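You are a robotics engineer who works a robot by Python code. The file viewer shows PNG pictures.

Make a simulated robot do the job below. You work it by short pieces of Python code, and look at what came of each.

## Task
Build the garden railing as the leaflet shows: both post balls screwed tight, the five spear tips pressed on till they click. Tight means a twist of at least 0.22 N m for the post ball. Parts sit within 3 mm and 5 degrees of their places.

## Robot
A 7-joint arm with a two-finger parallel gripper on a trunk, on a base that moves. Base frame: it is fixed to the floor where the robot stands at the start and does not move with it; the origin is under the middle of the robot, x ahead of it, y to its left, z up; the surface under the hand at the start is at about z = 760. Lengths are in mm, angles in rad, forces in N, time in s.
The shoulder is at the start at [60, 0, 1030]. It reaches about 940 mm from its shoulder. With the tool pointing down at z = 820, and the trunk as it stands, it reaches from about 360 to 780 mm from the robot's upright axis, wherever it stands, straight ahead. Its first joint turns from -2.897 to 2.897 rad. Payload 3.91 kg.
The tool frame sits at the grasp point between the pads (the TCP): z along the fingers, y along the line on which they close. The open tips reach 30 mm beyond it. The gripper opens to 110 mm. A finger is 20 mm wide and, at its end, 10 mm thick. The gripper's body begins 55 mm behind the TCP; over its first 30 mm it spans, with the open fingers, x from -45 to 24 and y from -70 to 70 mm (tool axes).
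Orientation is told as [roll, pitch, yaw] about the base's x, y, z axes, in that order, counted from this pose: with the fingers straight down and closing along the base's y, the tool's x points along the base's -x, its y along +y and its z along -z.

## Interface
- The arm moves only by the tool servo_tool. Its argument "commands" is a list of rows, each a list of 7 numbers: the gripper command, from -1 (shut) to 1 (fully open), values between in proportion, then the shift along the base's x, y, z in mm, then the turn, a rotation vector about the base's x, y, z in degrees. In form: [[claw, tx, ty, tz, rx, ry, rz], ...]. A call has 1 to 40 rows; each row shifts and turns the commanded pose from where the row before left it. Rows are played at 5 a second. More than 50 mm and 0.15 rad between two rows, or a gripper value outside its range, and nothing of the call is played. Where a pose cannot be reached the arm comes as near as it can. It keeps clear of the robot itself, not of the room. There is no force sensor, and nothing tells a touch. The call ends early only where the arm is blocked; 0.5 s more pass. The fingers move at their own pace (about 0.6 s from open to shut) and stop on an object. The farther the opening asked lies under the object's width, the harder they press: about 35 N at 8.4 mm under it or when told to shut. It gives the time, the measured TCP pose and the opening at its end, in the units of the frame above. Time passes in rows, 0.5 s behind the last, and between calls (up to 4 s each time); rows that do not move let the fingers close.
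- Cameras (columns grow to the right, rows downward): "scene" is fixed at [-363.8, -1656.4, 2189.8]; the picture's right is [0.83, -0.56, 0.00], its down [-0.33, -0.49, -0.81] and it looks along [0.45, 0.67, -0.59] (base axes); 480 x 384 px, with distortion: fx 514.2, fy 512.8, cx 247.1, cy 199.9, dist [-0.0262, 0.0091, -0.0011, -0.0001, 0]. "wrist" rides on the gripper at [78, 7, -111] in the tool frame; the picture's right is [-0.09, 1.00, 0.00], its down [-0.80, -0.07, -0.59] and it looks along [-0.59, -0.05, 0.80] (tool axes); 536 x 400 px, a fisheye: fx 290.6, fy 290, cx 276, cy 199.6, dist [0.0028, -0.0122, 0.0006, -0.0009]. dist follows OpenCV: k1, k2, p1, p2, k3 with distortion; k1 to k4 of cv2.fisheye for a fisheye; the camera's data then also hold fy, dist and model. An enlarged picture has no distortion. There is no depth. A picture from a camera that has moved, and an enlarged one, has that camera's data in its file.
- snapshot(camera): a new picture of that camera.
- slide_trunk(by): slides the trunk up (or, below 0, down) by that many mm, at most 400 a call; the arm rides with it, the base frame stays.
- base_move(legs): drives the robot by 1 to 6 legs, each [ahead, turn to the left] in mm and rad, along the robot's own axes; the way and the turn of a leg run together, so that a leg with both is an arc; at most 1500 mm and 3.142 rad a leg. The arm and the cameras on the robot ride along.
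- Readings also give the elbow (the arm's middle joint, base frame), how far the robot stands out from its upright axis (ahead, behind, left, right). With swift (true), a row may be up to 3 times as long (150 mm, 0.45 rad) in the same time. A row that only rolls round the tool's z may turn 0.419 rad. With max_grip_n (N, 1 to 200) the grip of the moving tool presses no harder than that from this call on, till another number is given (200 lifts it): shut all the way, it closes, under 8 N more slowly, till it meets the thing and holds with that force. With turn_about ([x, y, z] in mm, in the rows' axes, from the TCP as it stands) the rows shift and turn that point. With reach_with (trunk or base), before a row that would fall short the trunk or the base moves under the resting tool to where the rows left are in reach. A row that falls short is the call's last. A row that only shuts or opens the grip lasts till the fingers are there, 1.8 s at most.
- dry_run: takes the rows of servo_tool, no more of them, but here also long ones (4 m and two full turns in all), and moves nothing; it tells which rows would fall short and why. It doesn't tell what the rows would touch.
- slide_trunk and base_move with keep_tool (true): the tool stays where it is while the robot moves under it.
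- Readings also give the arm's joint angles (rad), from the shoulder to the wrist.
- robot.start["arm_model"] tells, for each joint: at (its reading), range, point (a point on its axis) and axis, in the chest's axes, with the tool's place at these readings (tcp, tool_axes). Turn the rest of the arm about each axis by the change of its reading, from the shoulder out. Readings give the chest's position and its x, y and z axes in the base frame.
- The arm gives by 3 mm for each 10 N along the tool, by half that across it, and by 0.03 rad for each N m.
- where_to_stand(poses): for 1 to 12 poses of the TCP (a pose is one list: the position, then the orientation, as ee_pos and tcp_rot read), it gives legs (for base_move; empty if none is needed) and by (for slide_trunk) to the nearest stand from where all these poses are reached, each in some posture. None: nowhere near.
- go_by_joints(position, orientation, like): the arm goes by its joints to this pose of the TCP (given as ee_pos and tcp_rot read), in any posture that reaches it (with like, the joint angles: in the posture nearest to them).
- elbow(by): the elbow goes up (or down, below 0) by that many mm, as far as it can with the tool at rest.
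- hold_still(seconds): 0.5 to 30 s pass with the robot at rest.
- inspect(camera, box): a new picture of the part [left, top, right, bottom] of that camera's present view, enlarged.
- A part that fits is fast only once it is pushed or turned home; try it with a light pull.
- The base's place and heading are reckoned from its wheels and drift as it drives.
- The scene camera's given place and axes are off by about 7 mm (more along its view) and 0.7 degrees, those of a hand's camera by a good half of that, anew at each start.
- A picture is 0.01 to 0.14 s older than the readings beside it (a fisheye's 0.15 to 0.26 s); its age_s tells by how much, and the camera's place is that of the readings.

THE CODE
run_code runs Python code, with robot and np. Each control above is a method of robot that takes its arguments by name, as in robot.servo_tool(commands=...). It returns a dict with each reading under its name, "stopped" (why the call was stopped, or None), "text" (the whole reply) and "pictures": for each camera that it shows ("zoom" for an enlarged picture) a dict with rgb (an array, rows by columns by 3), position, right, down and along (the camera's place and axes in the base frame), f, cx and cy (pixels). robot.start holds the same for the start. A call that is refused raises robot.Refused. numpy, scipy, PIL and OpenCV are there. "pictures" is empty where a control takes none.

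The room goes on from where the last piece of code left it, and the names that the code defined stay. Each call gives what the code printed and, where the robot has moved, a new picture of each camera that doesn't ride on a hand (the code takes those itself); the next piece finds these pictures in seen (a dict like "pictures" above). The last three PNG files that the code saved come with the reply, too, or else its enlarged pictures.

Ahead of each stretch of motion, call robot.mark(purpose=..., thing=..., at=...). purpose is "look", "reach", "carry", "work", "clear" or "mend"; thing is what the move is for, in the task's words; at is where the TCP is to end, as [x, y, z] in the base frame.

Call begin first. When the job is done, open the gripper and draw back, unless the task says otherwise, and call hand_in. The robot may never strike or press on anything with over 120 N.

Request:
begin()

```text
The code runs in /workdir/runs/start0.
time_s: 0.0
ee_pos: [389.8, -136.5, 1115.3]
tcp_rot: [0.0, -0.002, 0.0]
opening: 110.0
joint angles: [0.339, -0.058, -0.054, 2.0, -0.003, 1.199, -0.393]
elbow: [75.1, -7.5, 1411.4]
trunk travel left (down, up): [-475.0, 135.0]
robot x, y, heading: [1.0, 2.0, -0.004]
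stands out: [439.0, 250.0, 258.0, 258.0]
chest position: [0.5, -0.5, 1030.3]
chest axes: [[1.0, 0.0, 0.0], [0.0, 1.0, 0.0], [0.0, 0.0, 1.0]]
at 0 s; pictures: scene
```

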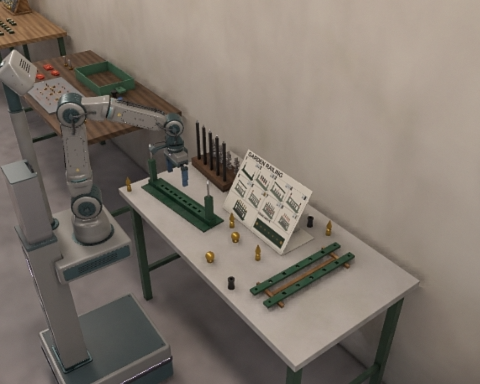

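```python
from PIL import Image
import cv2, json
print(robot.start.keys())
print(robot.start['arm_model'])
print({k:v for k,v in robot.start['pictures']['scene'].items() if k!='rgb'})
r=robot.inspect(camera='scene', box=[220,140,320,260])
z=r['pictures']['zoom']; print(z['rgb'].shape, {k:v for k,v in z.items() if k!='rgb'})
Image.fromarray(z['rgb']).save('leaf.png')
r=robot.snapshot(camera='wrist')
w=r['pictures']['wrist']; print({k:v for k,v in w.items() if k!='rgb'})
Image.fromarray(w['rgb']).resize((1072,800),Image.LANCZOS).save('w0.png')
```

```text
dict_keys(['stopped', 'text', 'time_s', 'ee_pos', 'tcp_rot', 'opening', 'joint angles', 'elbow', 'trunk travel left (down, up)', 'robot x, y, heading', 'stands out', 'chest position', 'chest axes', 'pictures', 'arm_model'])
{'at': [0.33912, -0.05742, -0.05428, 1.99962, -0.00332, 1.19939, -0.392], 'range': [[-2.86234, 2.86234], [-1.46608, 2.05949], [-2.56563, 2.56563], [0.03491, 2.56563], [-2.86234, 2.86234], [-2.00713, 2.00713], [-3.00197, 3.00197]], 'point': [[60.0, 0.0, -159.9], [60.0, 0.0, 0.1], [53.8, 2.1, 113.9], [74.2, -7.3, 381.6], [183.3, -52.5, 376.2], [388.3, -137.2, 289.8], [388.3, -137.2, 219.8]], 'axis': [[0.0, 0.0, -1.0], [0.3326, 0.9431, 0.0], [-0.0542, 0.0191, 0.9983], [0.3832, 0.9237, 0.0032], [0.8611, -0.356, -0.363], [0.3821, 0.9241, 0.0], [-0.0001, 0.0, -1.0]], 'slides': [False, False, False, False, False, False, False], 'tcp': [388.2, -137.2, 84.8], 'tool_axes': [[-1.0, 0.0, 0.0001], [0.0, 1.0, 0.0], [-0.0001, 0.0, -1.0]]}
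{'position': array([ -363.8, -1656.4,  2189.8]), 'right': array([ 0.8274, -0.5616,  0.    ]), 'down': array([-0.3295, -0.4855, -0.8098]), 'along': array([ 0.4548,  0.67  , -0.5867]), 'f': 514.2, 'cx': 247.1, 'cy': 199.9, 'fy': 512.8, 'dist': array([-0.0262,  0.0091, -0.0011, -0.0001,  0.    ]), 'model': 'radial', 'age_s': 0.102}
(384, 480, 3) {'position': array([ -363.8, -1656.4,  2189.8]), 'right': array([ 0.8274, -0.5616,  0.    ]), 'down': array([-0.3295, -0.4855, -0.8098]), 'along': array([ 0.4548,  0.67  , -0.5867]), 'f': 1639.5, 'cx': 166.7, 'cy': 191.3, 'age_s': 0.102}
{'position': array([ 310.2, -129.4, 1225.5]), 'right': array([8.820e-02, 9.961e-01, 9.000e-04]), 'down': array([ 0.801 , -0.0715,  0.5945]), 'along': array([ 0.5923, -0.0516, -0.8041]), 'f': 290.6, 'cx': 276.0, 'cy': 199.6, 'fy': 290.0, 'dist': array([ 0.0028, -0.0122,  0.0006, -0.0009]), 'model': 'fisheye', 'age_s': 0.204}
at 0 s; pictures: leaf.png, w0.png
```

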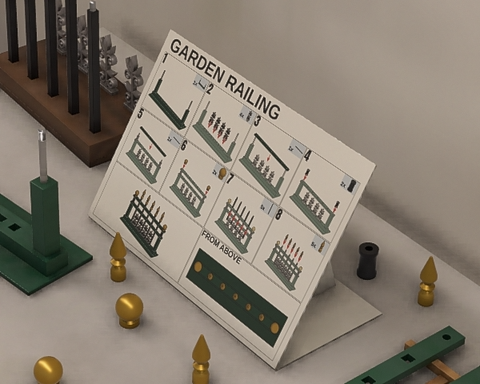

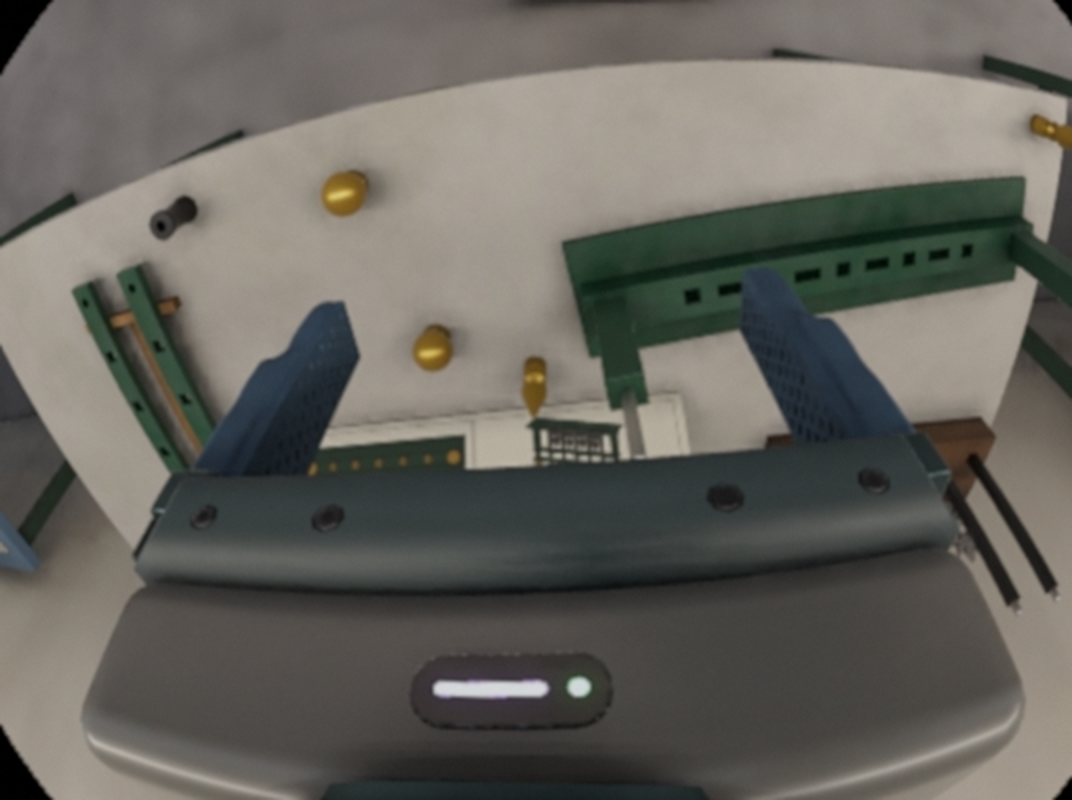

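```python
def zoom(cam, box, name=None, up=1):
    r=robot.inspect(camera=cam, box=[int(b) for b in box])
    z=r['pictures']['zoom']
    if name:
        im=Image.fromarray(z['rgb'])
        if up!=1: im=im.resize((int(im.width*up),int(im.height*up)),Image.LANCZOS)
        im.save(name)
    return z
z1=zoom('scene',[234,158,284,198],'a.png',2)
z2=zoom('scene',[264,172,314,212],'b.png',2)
z3=zoom('scene',[226,180,286,228],'c.png',2)
print(z1['f'],z2['f'])
```

```text
4925.4 4925.4
at 0 s; pictures: a.png, b.png, c.png
```

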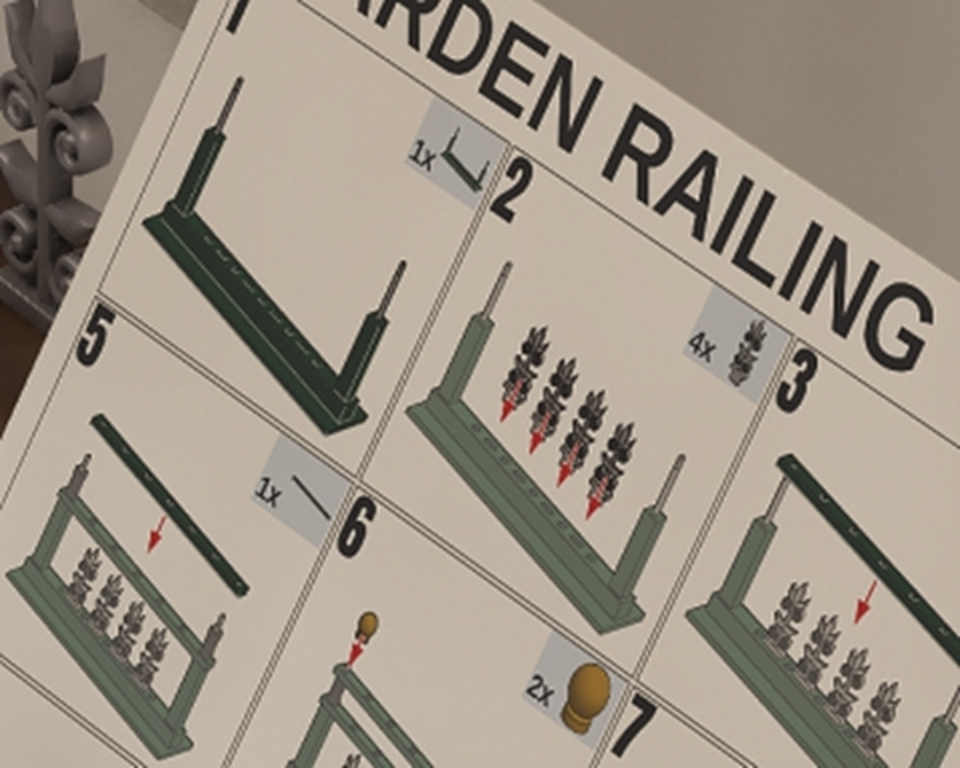

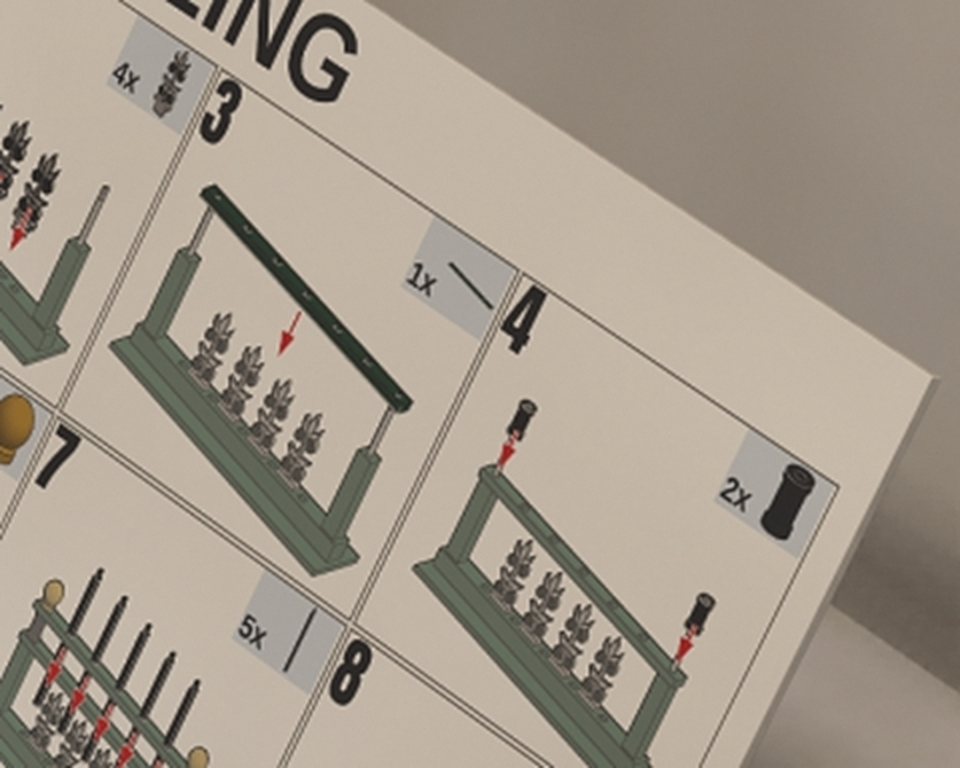

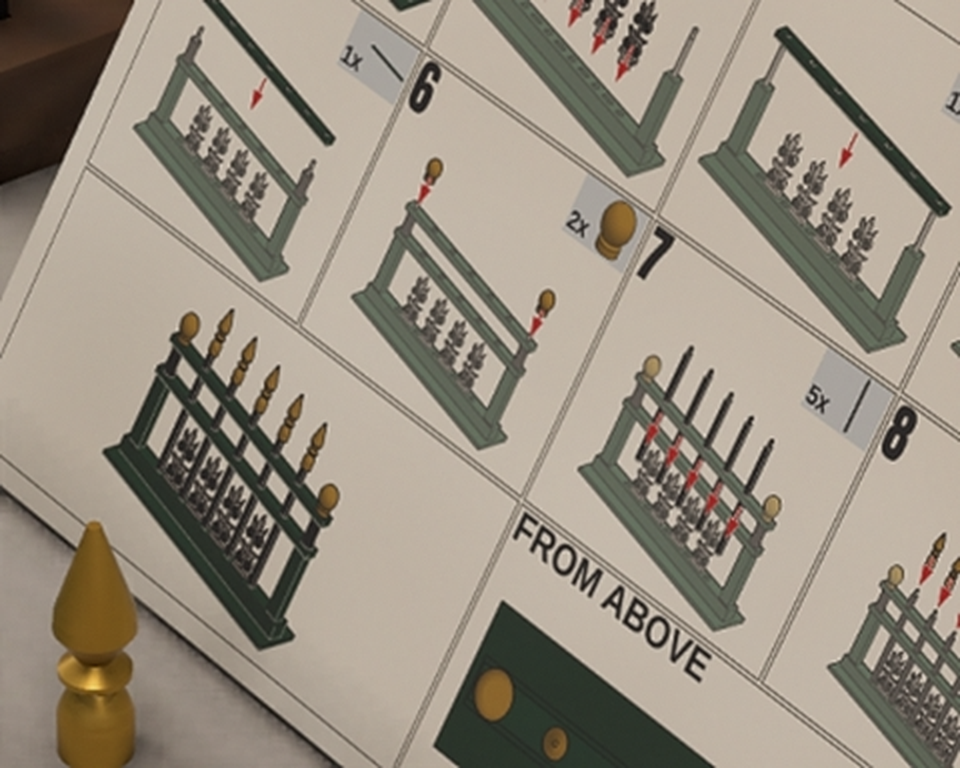

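```python
z1=zoom('scene',[256,196,316,256],'a.png',2)
z2=zoom('scene',[180,115,260,195],'b.png',2)
z3=zoom('scene',[115,140,235,240],'c.png',2)
```

```text
at 0 s; pictures: a.png, b.png, c.png
```

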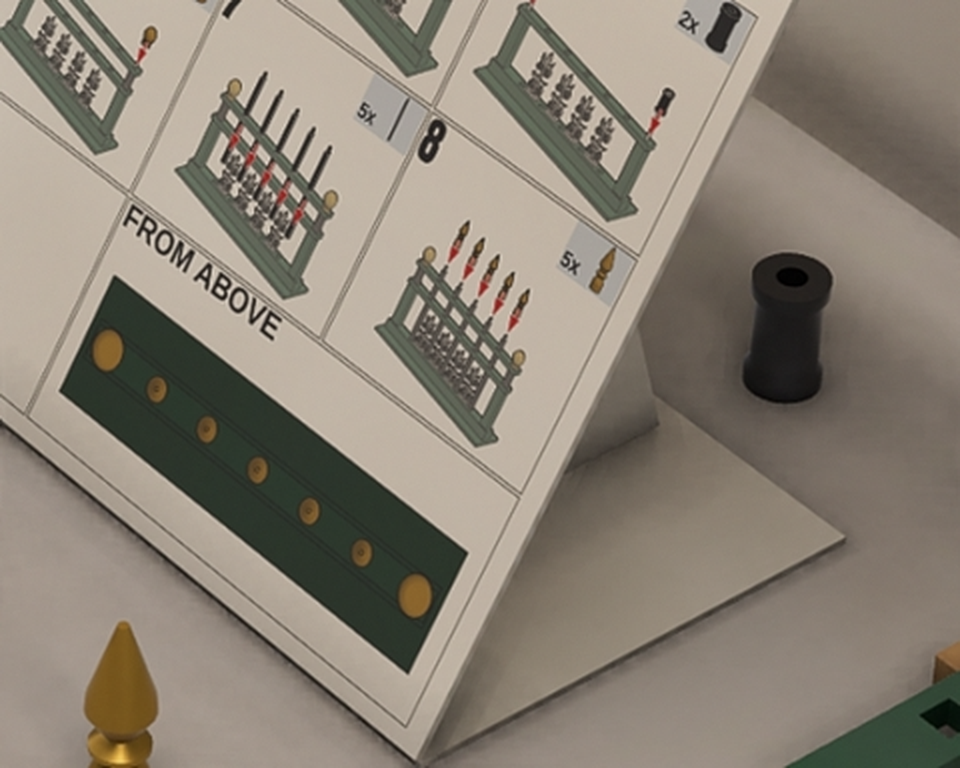

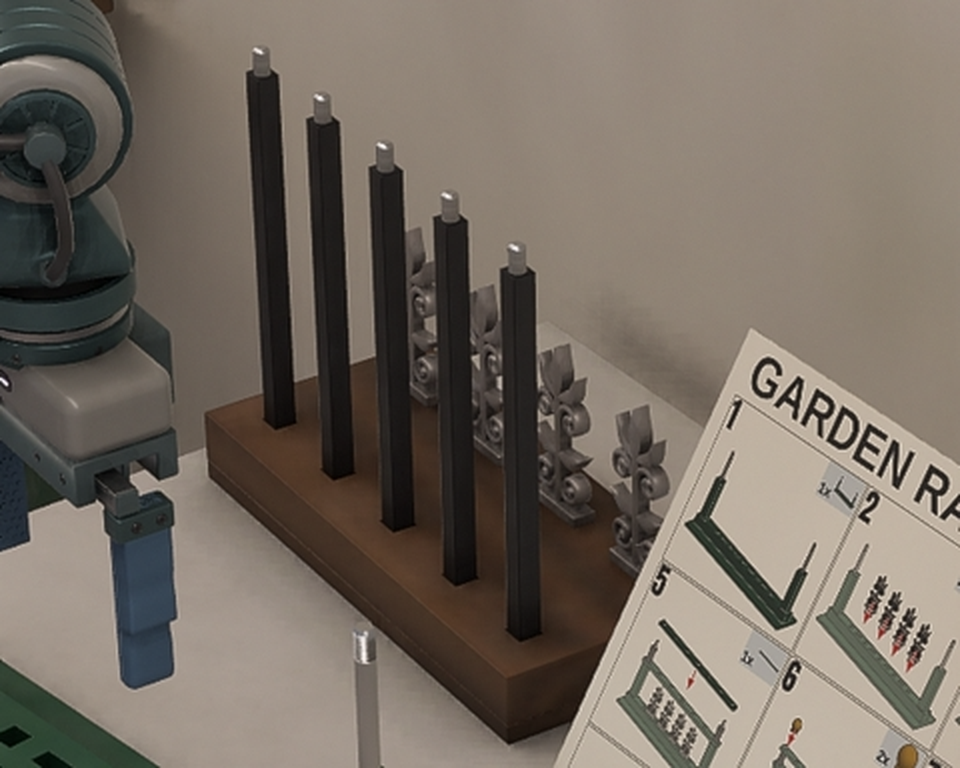

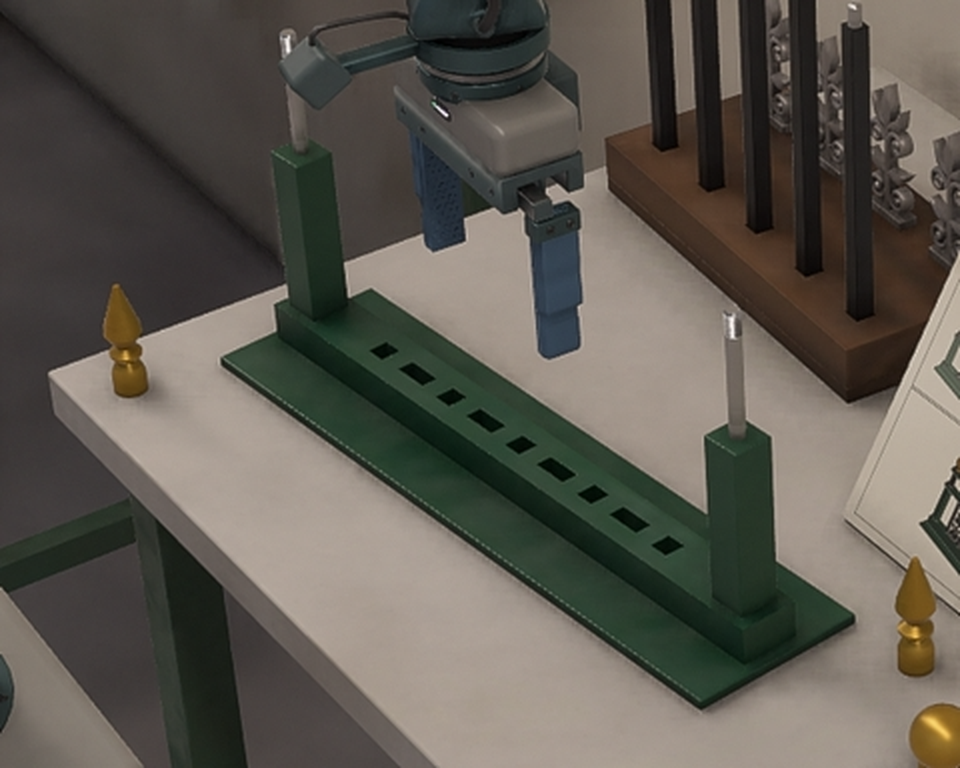

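```python
z1=zoom('scene',[240,225,365,325],'a.png',2)
z2=zoom('scene',[190,205,290,300],'b.png',2)
z3=zoom('scene',[100,110,430,380],'c.png',2)
```

```text
at 0 s; pictures: a.png, b.png, c.png
```

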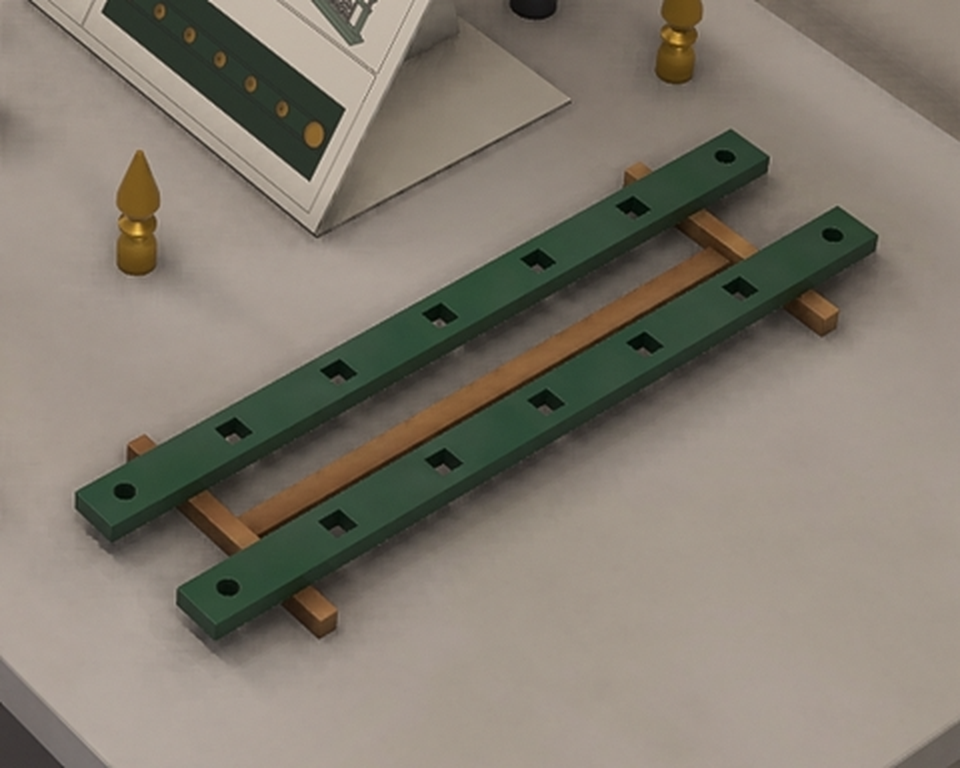

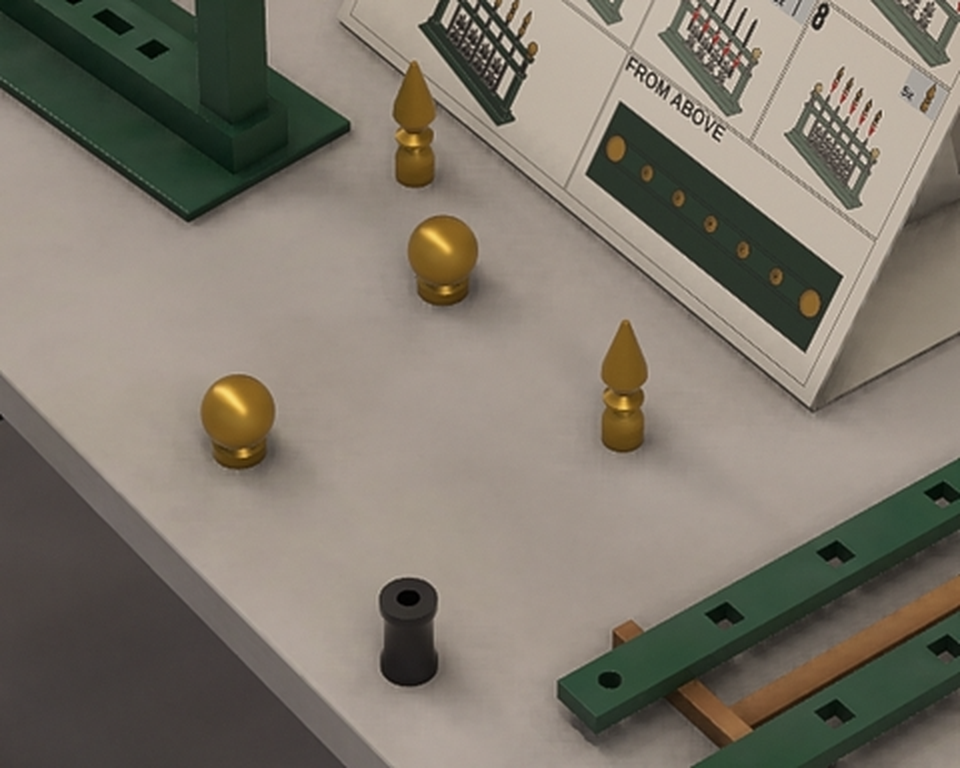

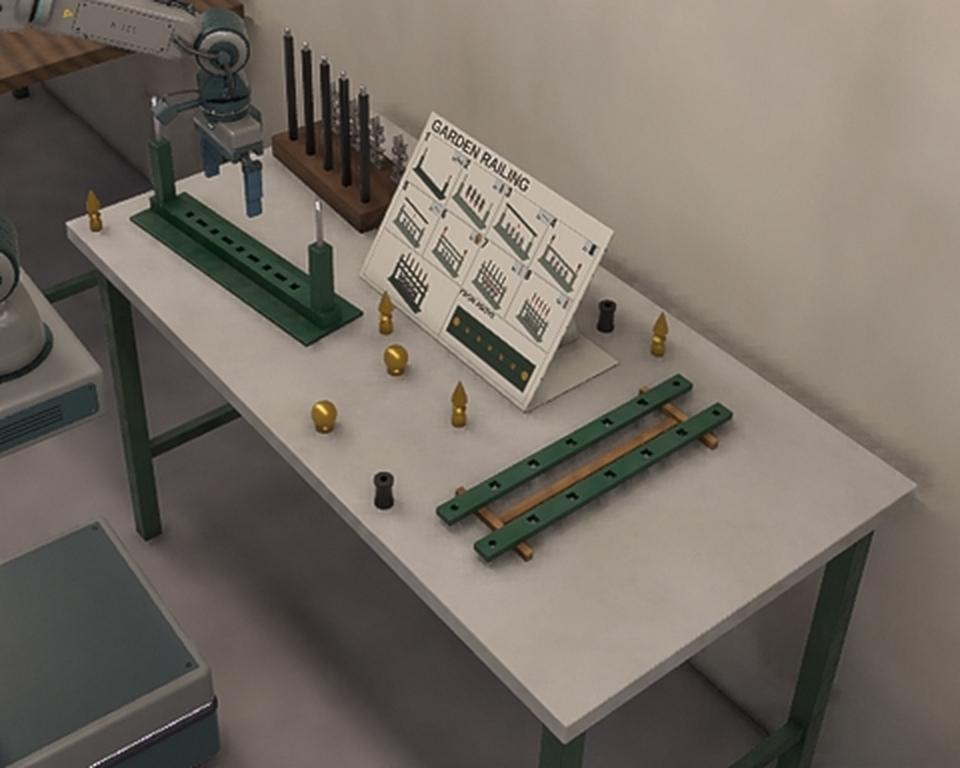

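```python
from scipy.spatial.transform import Rotation as Rot
from scipy.optimize import least_squares
def Rc(p): return np.array([p['right'],p['down'],p['along']],float)
def ray_cam(p,u,v):
    fx=p['f']; fy=p.get('fy',fx)
    if 'dist' in p and p.get('model')=='fisheye':
        K=np.array([[fx,0,p['cx']],[0,fy,p['cy']],[0,0,1.]])
        x=(u-p['cx'])/fx; y=(v-p['cy'])/fy; td=np.hypot(x,y); k=p['dist']; t=td
        for _ in range(20): t=td/(1+k[0]*t**2+k[1]*t**4+k[2]*t**6+k[3]*t**8)
        return np.array([np.sin(t)*x/max(td,1e-9),np.sin(t)*y/max(td,1e-9),np.cos(t)])
    if 'dist' in p:
        K=np.array([[fx,0,p['cx']],[0,fy,p['cy']],[0,0,1.]])
        q=cv2.undistortPoints(np.array([[[u,v]]],float),K,np.array(p['dist'],float))[0,0]
        d=np.array([q[0],q[1],1.])
    else: d=np.array([(u-p['cx'])/fx,(v-p['cy'])/fy,1.])
    return d/np.linalg.norm(d)
def ray(p,u,v):
    d=Rc(p).T@ray_cam(p,u,v); return np.array(p['position'],float),d/np.linalg.norm(d)
def onz(p,u,v,z):
    o,d=ray(p,u,v); return o+d*(z-o[2])/d[2]
def proj(p,X):
    X=np.atleast_2d(np.array(X,float)); c=(X-np.array(p['position']))@np.linalg.inv(Rc(p).T).T
    fx=p['f']; fy=p.get('fy',fx)
    if p.get('model')=='fisheye':
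        r=np.hypot(c[:,0],c[:,1]); t=np.arctan2(r,c[:,2]); k=p['dist']
        td=t*(1+k[0]*t**2+k[1]*t**4+k[2]*t**6+k[3]*t**8); x=c[:,0]/r*td; y=c[:,1]/r*td
    else:
        x=c[:,0]/c[:,2]; y=c[:,1]/c[:,2]
        if 'dist' in p:
            k1,k2,p1,p2,k3=p['dist']; r2=x*x+y*y; f=1+k1*r2+k2*r2**2+k3*r2**3
            x,y=x*f+2*p1*x*y+p2*(r2+2*x*x), y*f+p1*(r2+2*y*y)+2*p2*x*y
    return np.stack([x*fx+p['cx'],y*fy+p['cy']],1)
def tri(rs):
    A=np.zeros((3,3));b=np.zeros(3)
    for o,d in rs:
        M=np.eye(3)-np.outer(d,d);A+=M;b+=M@o
    X=np.linalg.solve(A,b)
    return X,[np.linalg.norm(np.cross(X-o,d)) for o,d in rs]
np.set_printoptions(precision=2,suppress=True,linewidth=150)
S0=robot.start['pictures']['scene']; W0=w
zs_all=z3; zs_mid=z2; zs_rail=z1
for n,(u,v) in dict(corner_fl=(66,226),corner_fr=(566,727),corner_br=(917,487),tip1=(96,228),tip2=(386,330),tip3=(459,423),tip4=(658,351),ball1=(397,370),ball2=(324,428),sp1=(384,503),sp2=(606,328),leafL=(360,276),leafR=(527,408),leaffoot=(618,365),rackFL=(272,160),rackFR=(362,229),baseFL=(129,219),baseFR=(308,344),baseBR=(363,312)).items():
    print(n,onz(zs_all,u/2,v/2,760))
zw1=zoom('wrist',[270,70,536,230],'a.png',2)
zw2=zoom('wrist',[400,170,536,320],'b.png',2)
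zw3=zoom('wrist',[0,60,290,260],'c.png',2)
for z in (zw1,zw2,zw3): print(z['rgb'].shape,{k:v for k,v in z.items() if k!='rgb'})
```

```text
corner_fl [273.22 398.11 760.  ]
corner_fr [ 351.9  -885.31  760.  ]
corner_br [ 994.31 -851.99  760.  ]
tip1 [313.64 363.38 760.  ]
tip2 [ 575.84 -152.65  760.  ]
tip3 [ 547.25 -392.17  760.  ]
tip4 [ 894.44 -431.04  760.  ]
ball1 [ 537.43 -243.01  760.  ]
ball2 [ 380.02 -291.47  760.  ]
sp1 [ 370.96 -465.57  760.  ]
sp2 [ 864.5  -342.54  760.  ]
leafL [617.05  -9.66 760.  ]
leafR [ 648.37 -421.74  760.  ]
leaffoot [ 821.92 -421.99  760.  ]
rackFL [672.19 385.47 760.  ]
rackFR [691.56 103.22 760.  ]
baseFL [372.31 356.65 760.  ]
baseFR [ 457.19 -113.8   760.  ]
baseBR [570.23 -93.71 760.  ]
(536, 536, 3) {'position': array([ 310.2, -129.4, 1225.5]), 'right': array([0.09, 1.  , 0.  ]), 'down': array([ 0.8 , -0.07,  0.59]), 'along': array([ 0.59, -0.05, -0.8 ]), 'f': 370.2, 'cx': 7.9, 'cy': 372.1, 'age_s': 0.204}
(536, 536, 3) {'position': array([ 310.2, -129.4, 1225.5]), 'right': array([0.09, 1.  , 0.  ]), 'down': array([ 0.8 , -0.07,  0.59]), 'along': array([ 0.59, -0.05, -0.8 ]), 'f': 568.1, 'cx': -259.5, 'cy': 124.3, 'age_s': 0.204}
(536, 536, 3) {'position': array([ 310.2, -129.4, 1225.5]), 'right': array([0.09, 1.  , 0.  ]), 'down': array([ 0.8 , -0.07,  0.59]), 'along': array([ 0.59, -0.05, -0.8 ]), 'f': 311.4, 'cx': 519.5, 'cy': 349.6, 'age_s': 0.204}
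at 0 s; pictures: a.png, b.png, c.png
```

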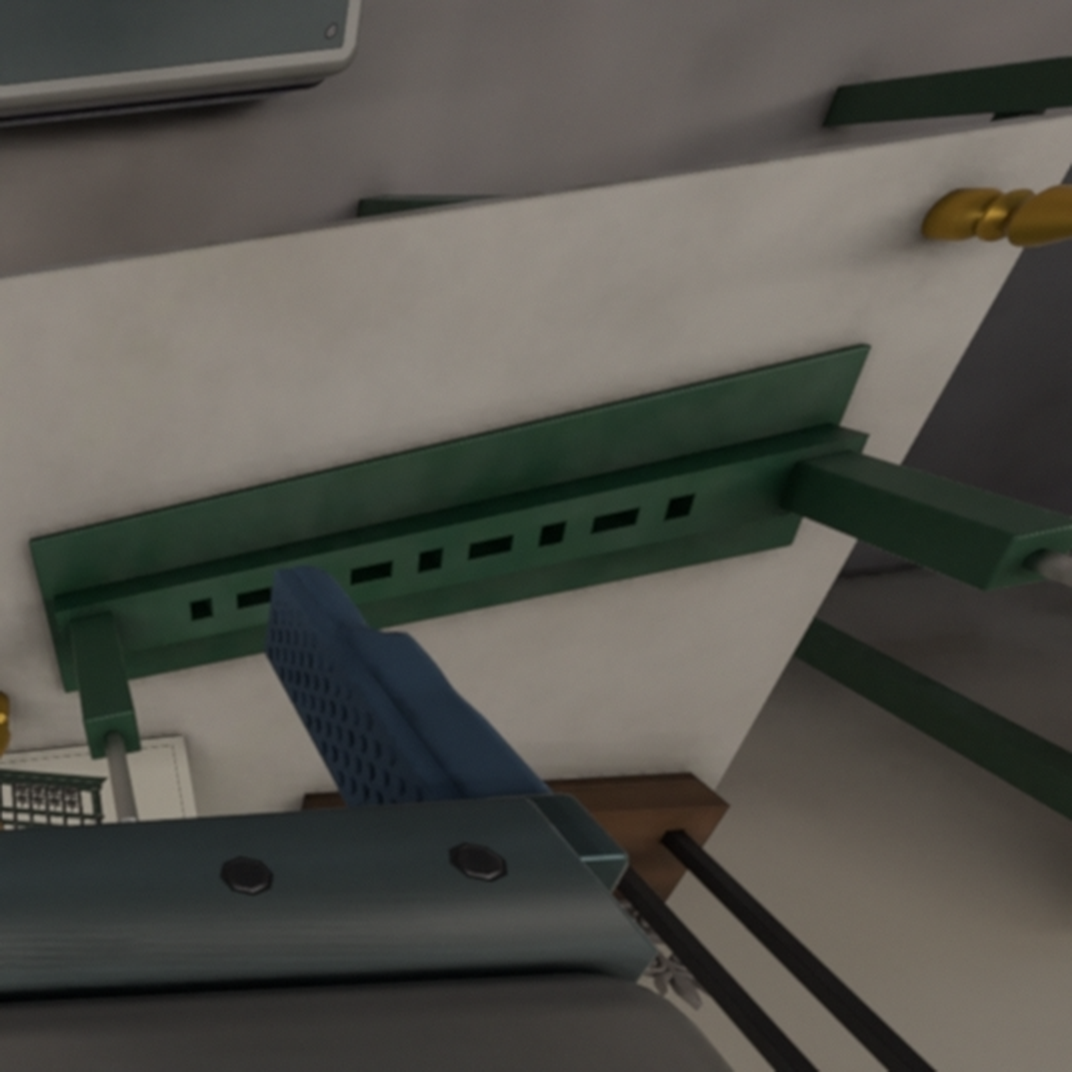

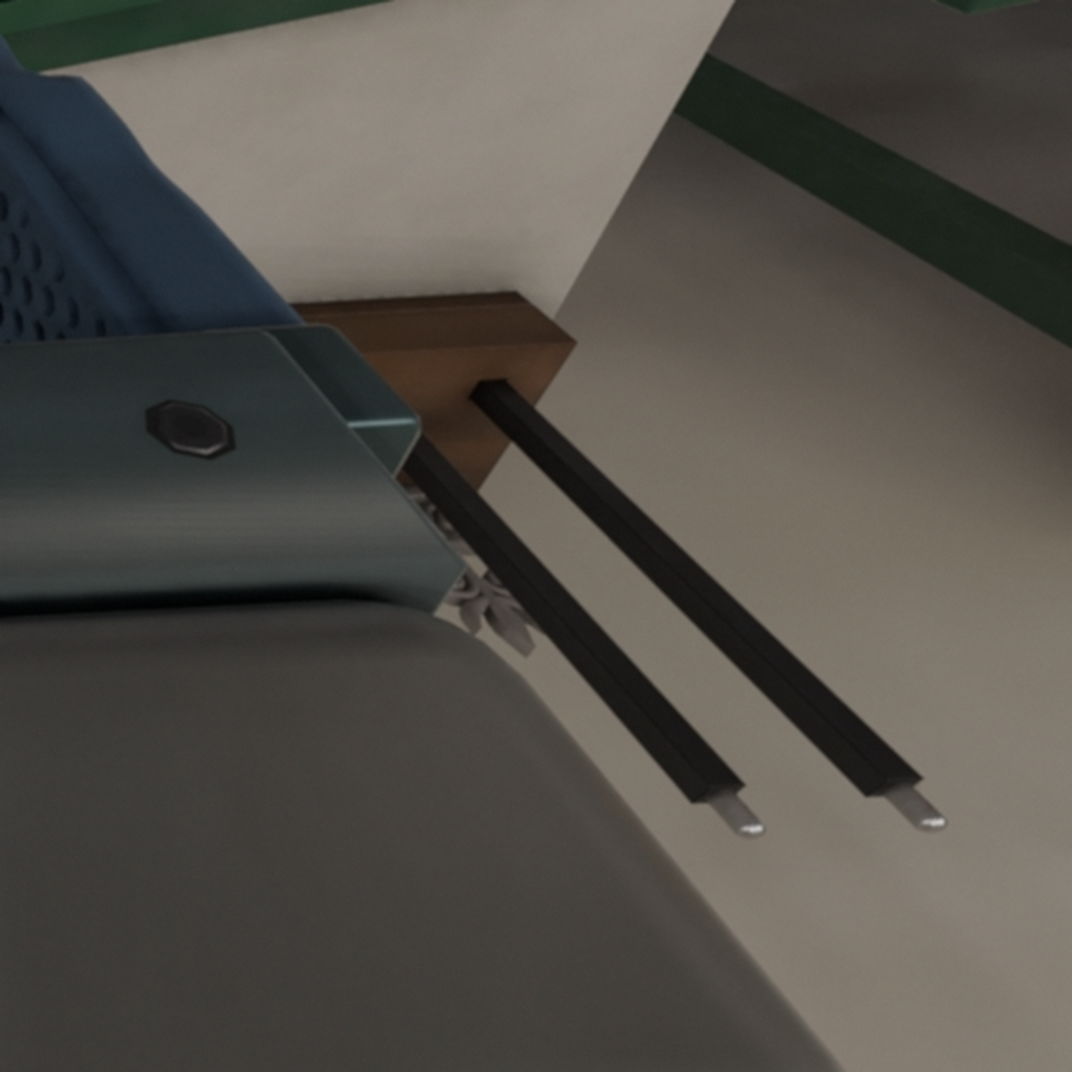

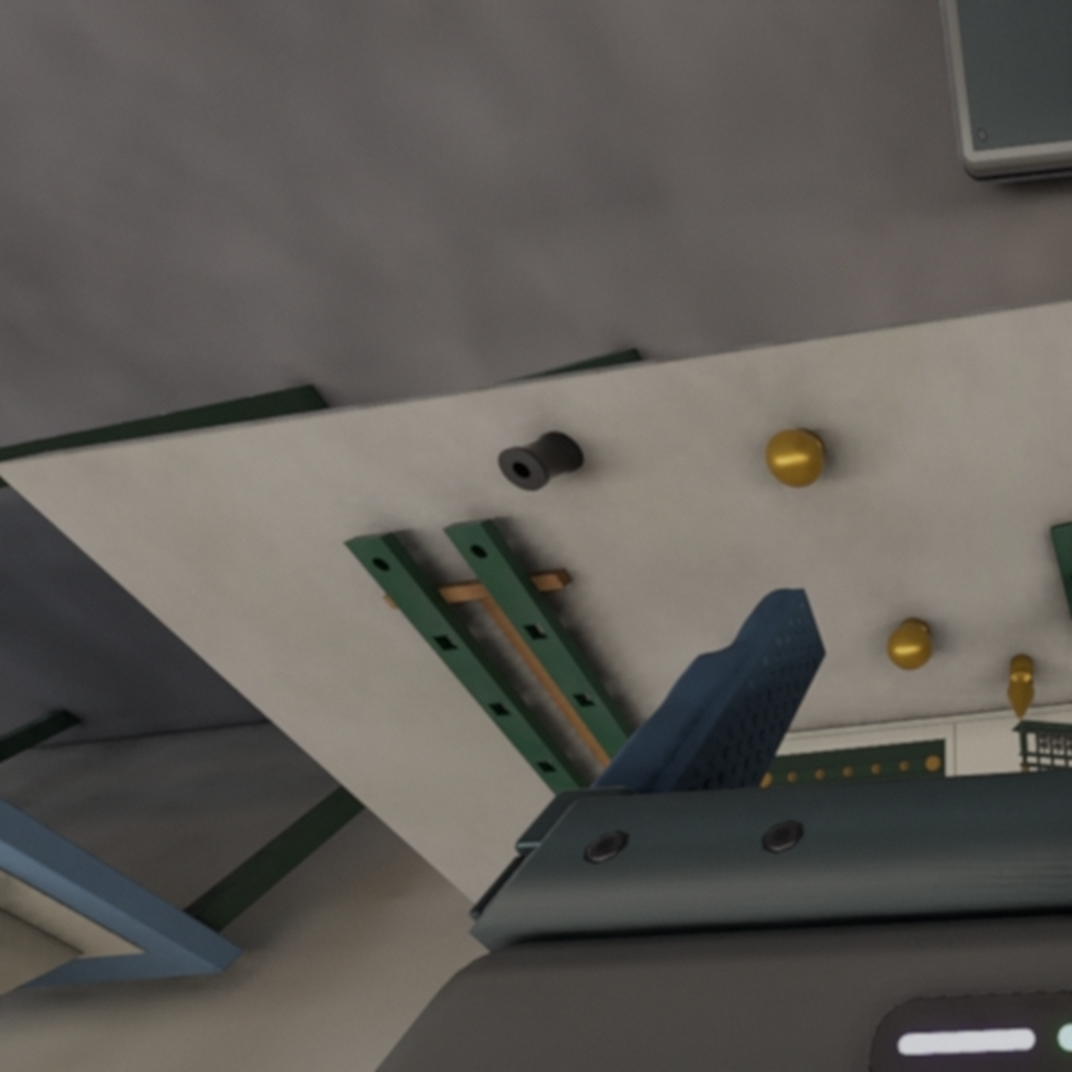

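```python
def show(z,name,up=2,gamma=0.75,lines=None,pts=None,grid=False):
    im=z['rgb'].astype(np.float32)/255
    im=np.clip(im,0,1)**gamma
    im=cv2.resize(im,None,fx=up,fy=up,interpolation=cv2.INTER_CUBIC)
    im=np.ascontiguousarray((np.clip(im,0,1)*255).astype(np.uint8))
    f=lambda q:(int(round(((q[0]+.5)*up-.5)*16)),int(round(((q[1]+.5)*up-.5)*16)))
    if lines is not None:
        for a,b in lines:
            P=proj(z,np.linspace(a,b,8))
            c=(np.linspace(a,b,8)-z['position'])@np.array(z['along'])
            if np.all(np.abs(P)<2e4) and np.all(c>0):
                for i in range(7): cv2.line(im,f(P[i]),f(P[i+1]),(255,40,40),1,cv2.LINE_AA,4)
    if pts is not None:
        for q in proj(z,pts):
            if np.all(np.abs(q)<2e4): cv2.circle(im,f(q),48,(0,255,255),1,cv2.LINE_AA,4)
    Image.fromarray(im).save(name)
def px(u,v,up=2): return ((u+.5)/up-.5,(v+.5)/up-.5)
A={}
A['s_L']=zoom('scene',[125,138,205,202])
A['s_R']=zoom('scene',[160,172,240,236])
A['w_R']=zoom('wrist',[275,115,385,235])
A['w_M']=zoom('wrist',[380,90,480,180])
A['w_L']=zoom('wrist',[455,75,536,175])
show(A['s_L'],'a.png');show(A['s_R'],'b.png');show(A['w_R'],'c.png')
for k,z in A.items(): print(k,z['f'],z['cx'],z['cy'])
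```

```text
s_L 3072.7 731.1 371.3
s_R 3072.7 521.5 167.0
w_R 1205.4 25.1 380.4
w_M 1007.4 -377.4 549.2
w_L 764.6 -543.4 564.2
at 0 s; pictures: a.png, b.png, c.png
```

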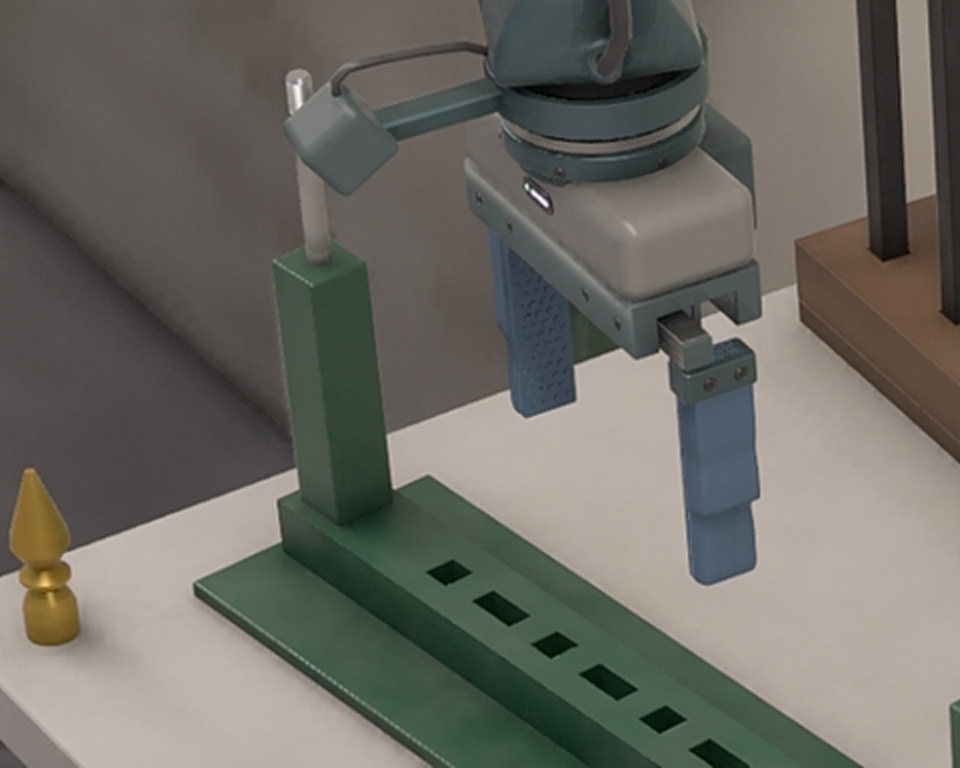

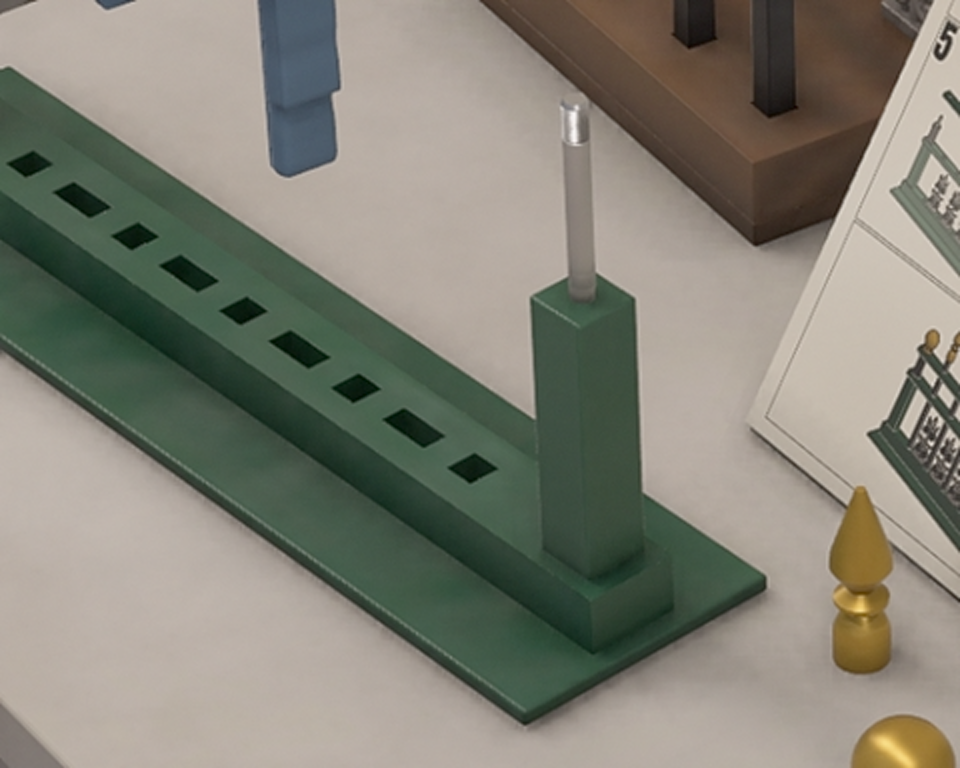

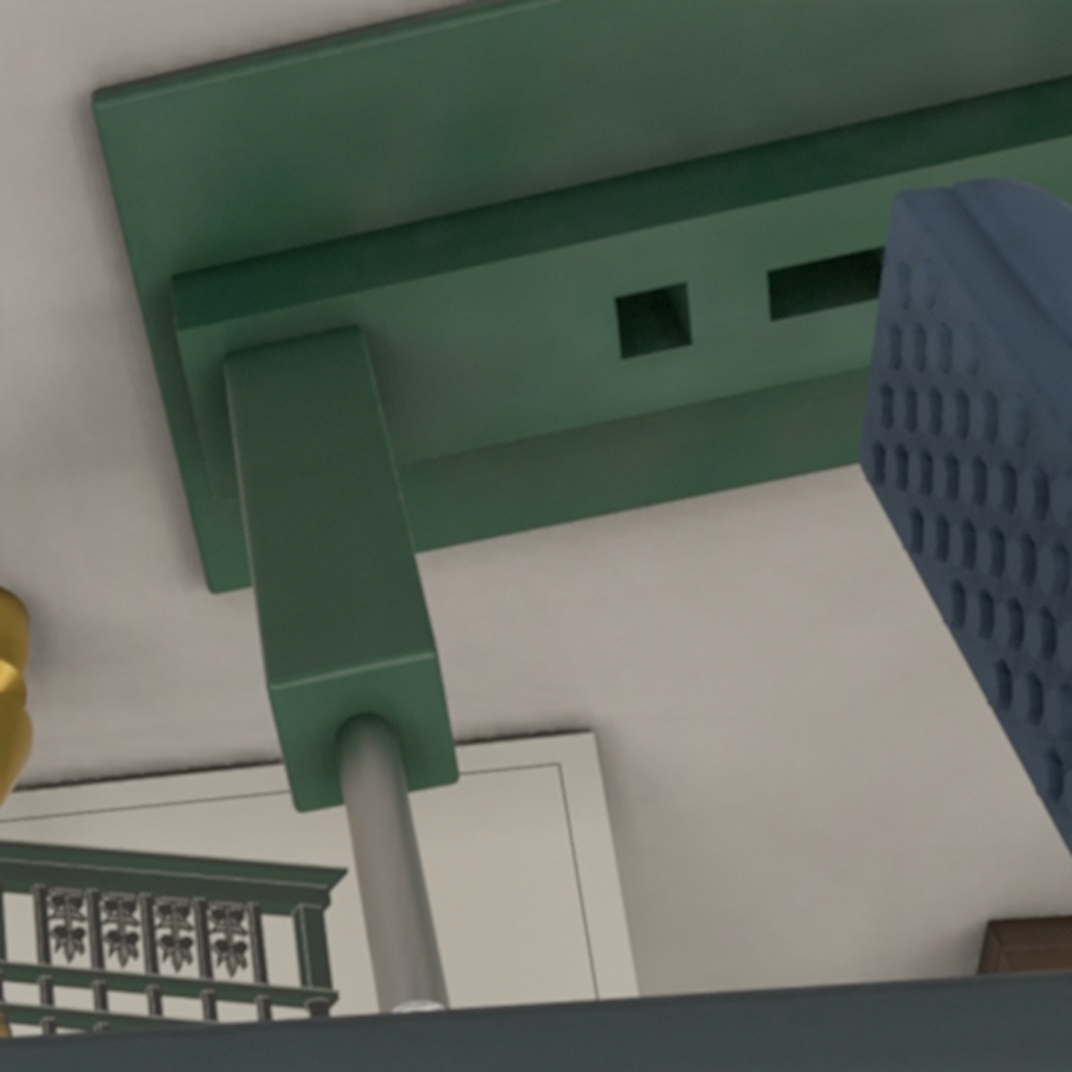

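```python
A['s_orn']=zoom('scene',[205,132,255,186])
show(A['w_M'],'a.png');show(A['w_L'],'b.png');show(A['s_orn'],'c.png')
```

```text
at 0 s; pictures: a.png, b.png, c.png
```

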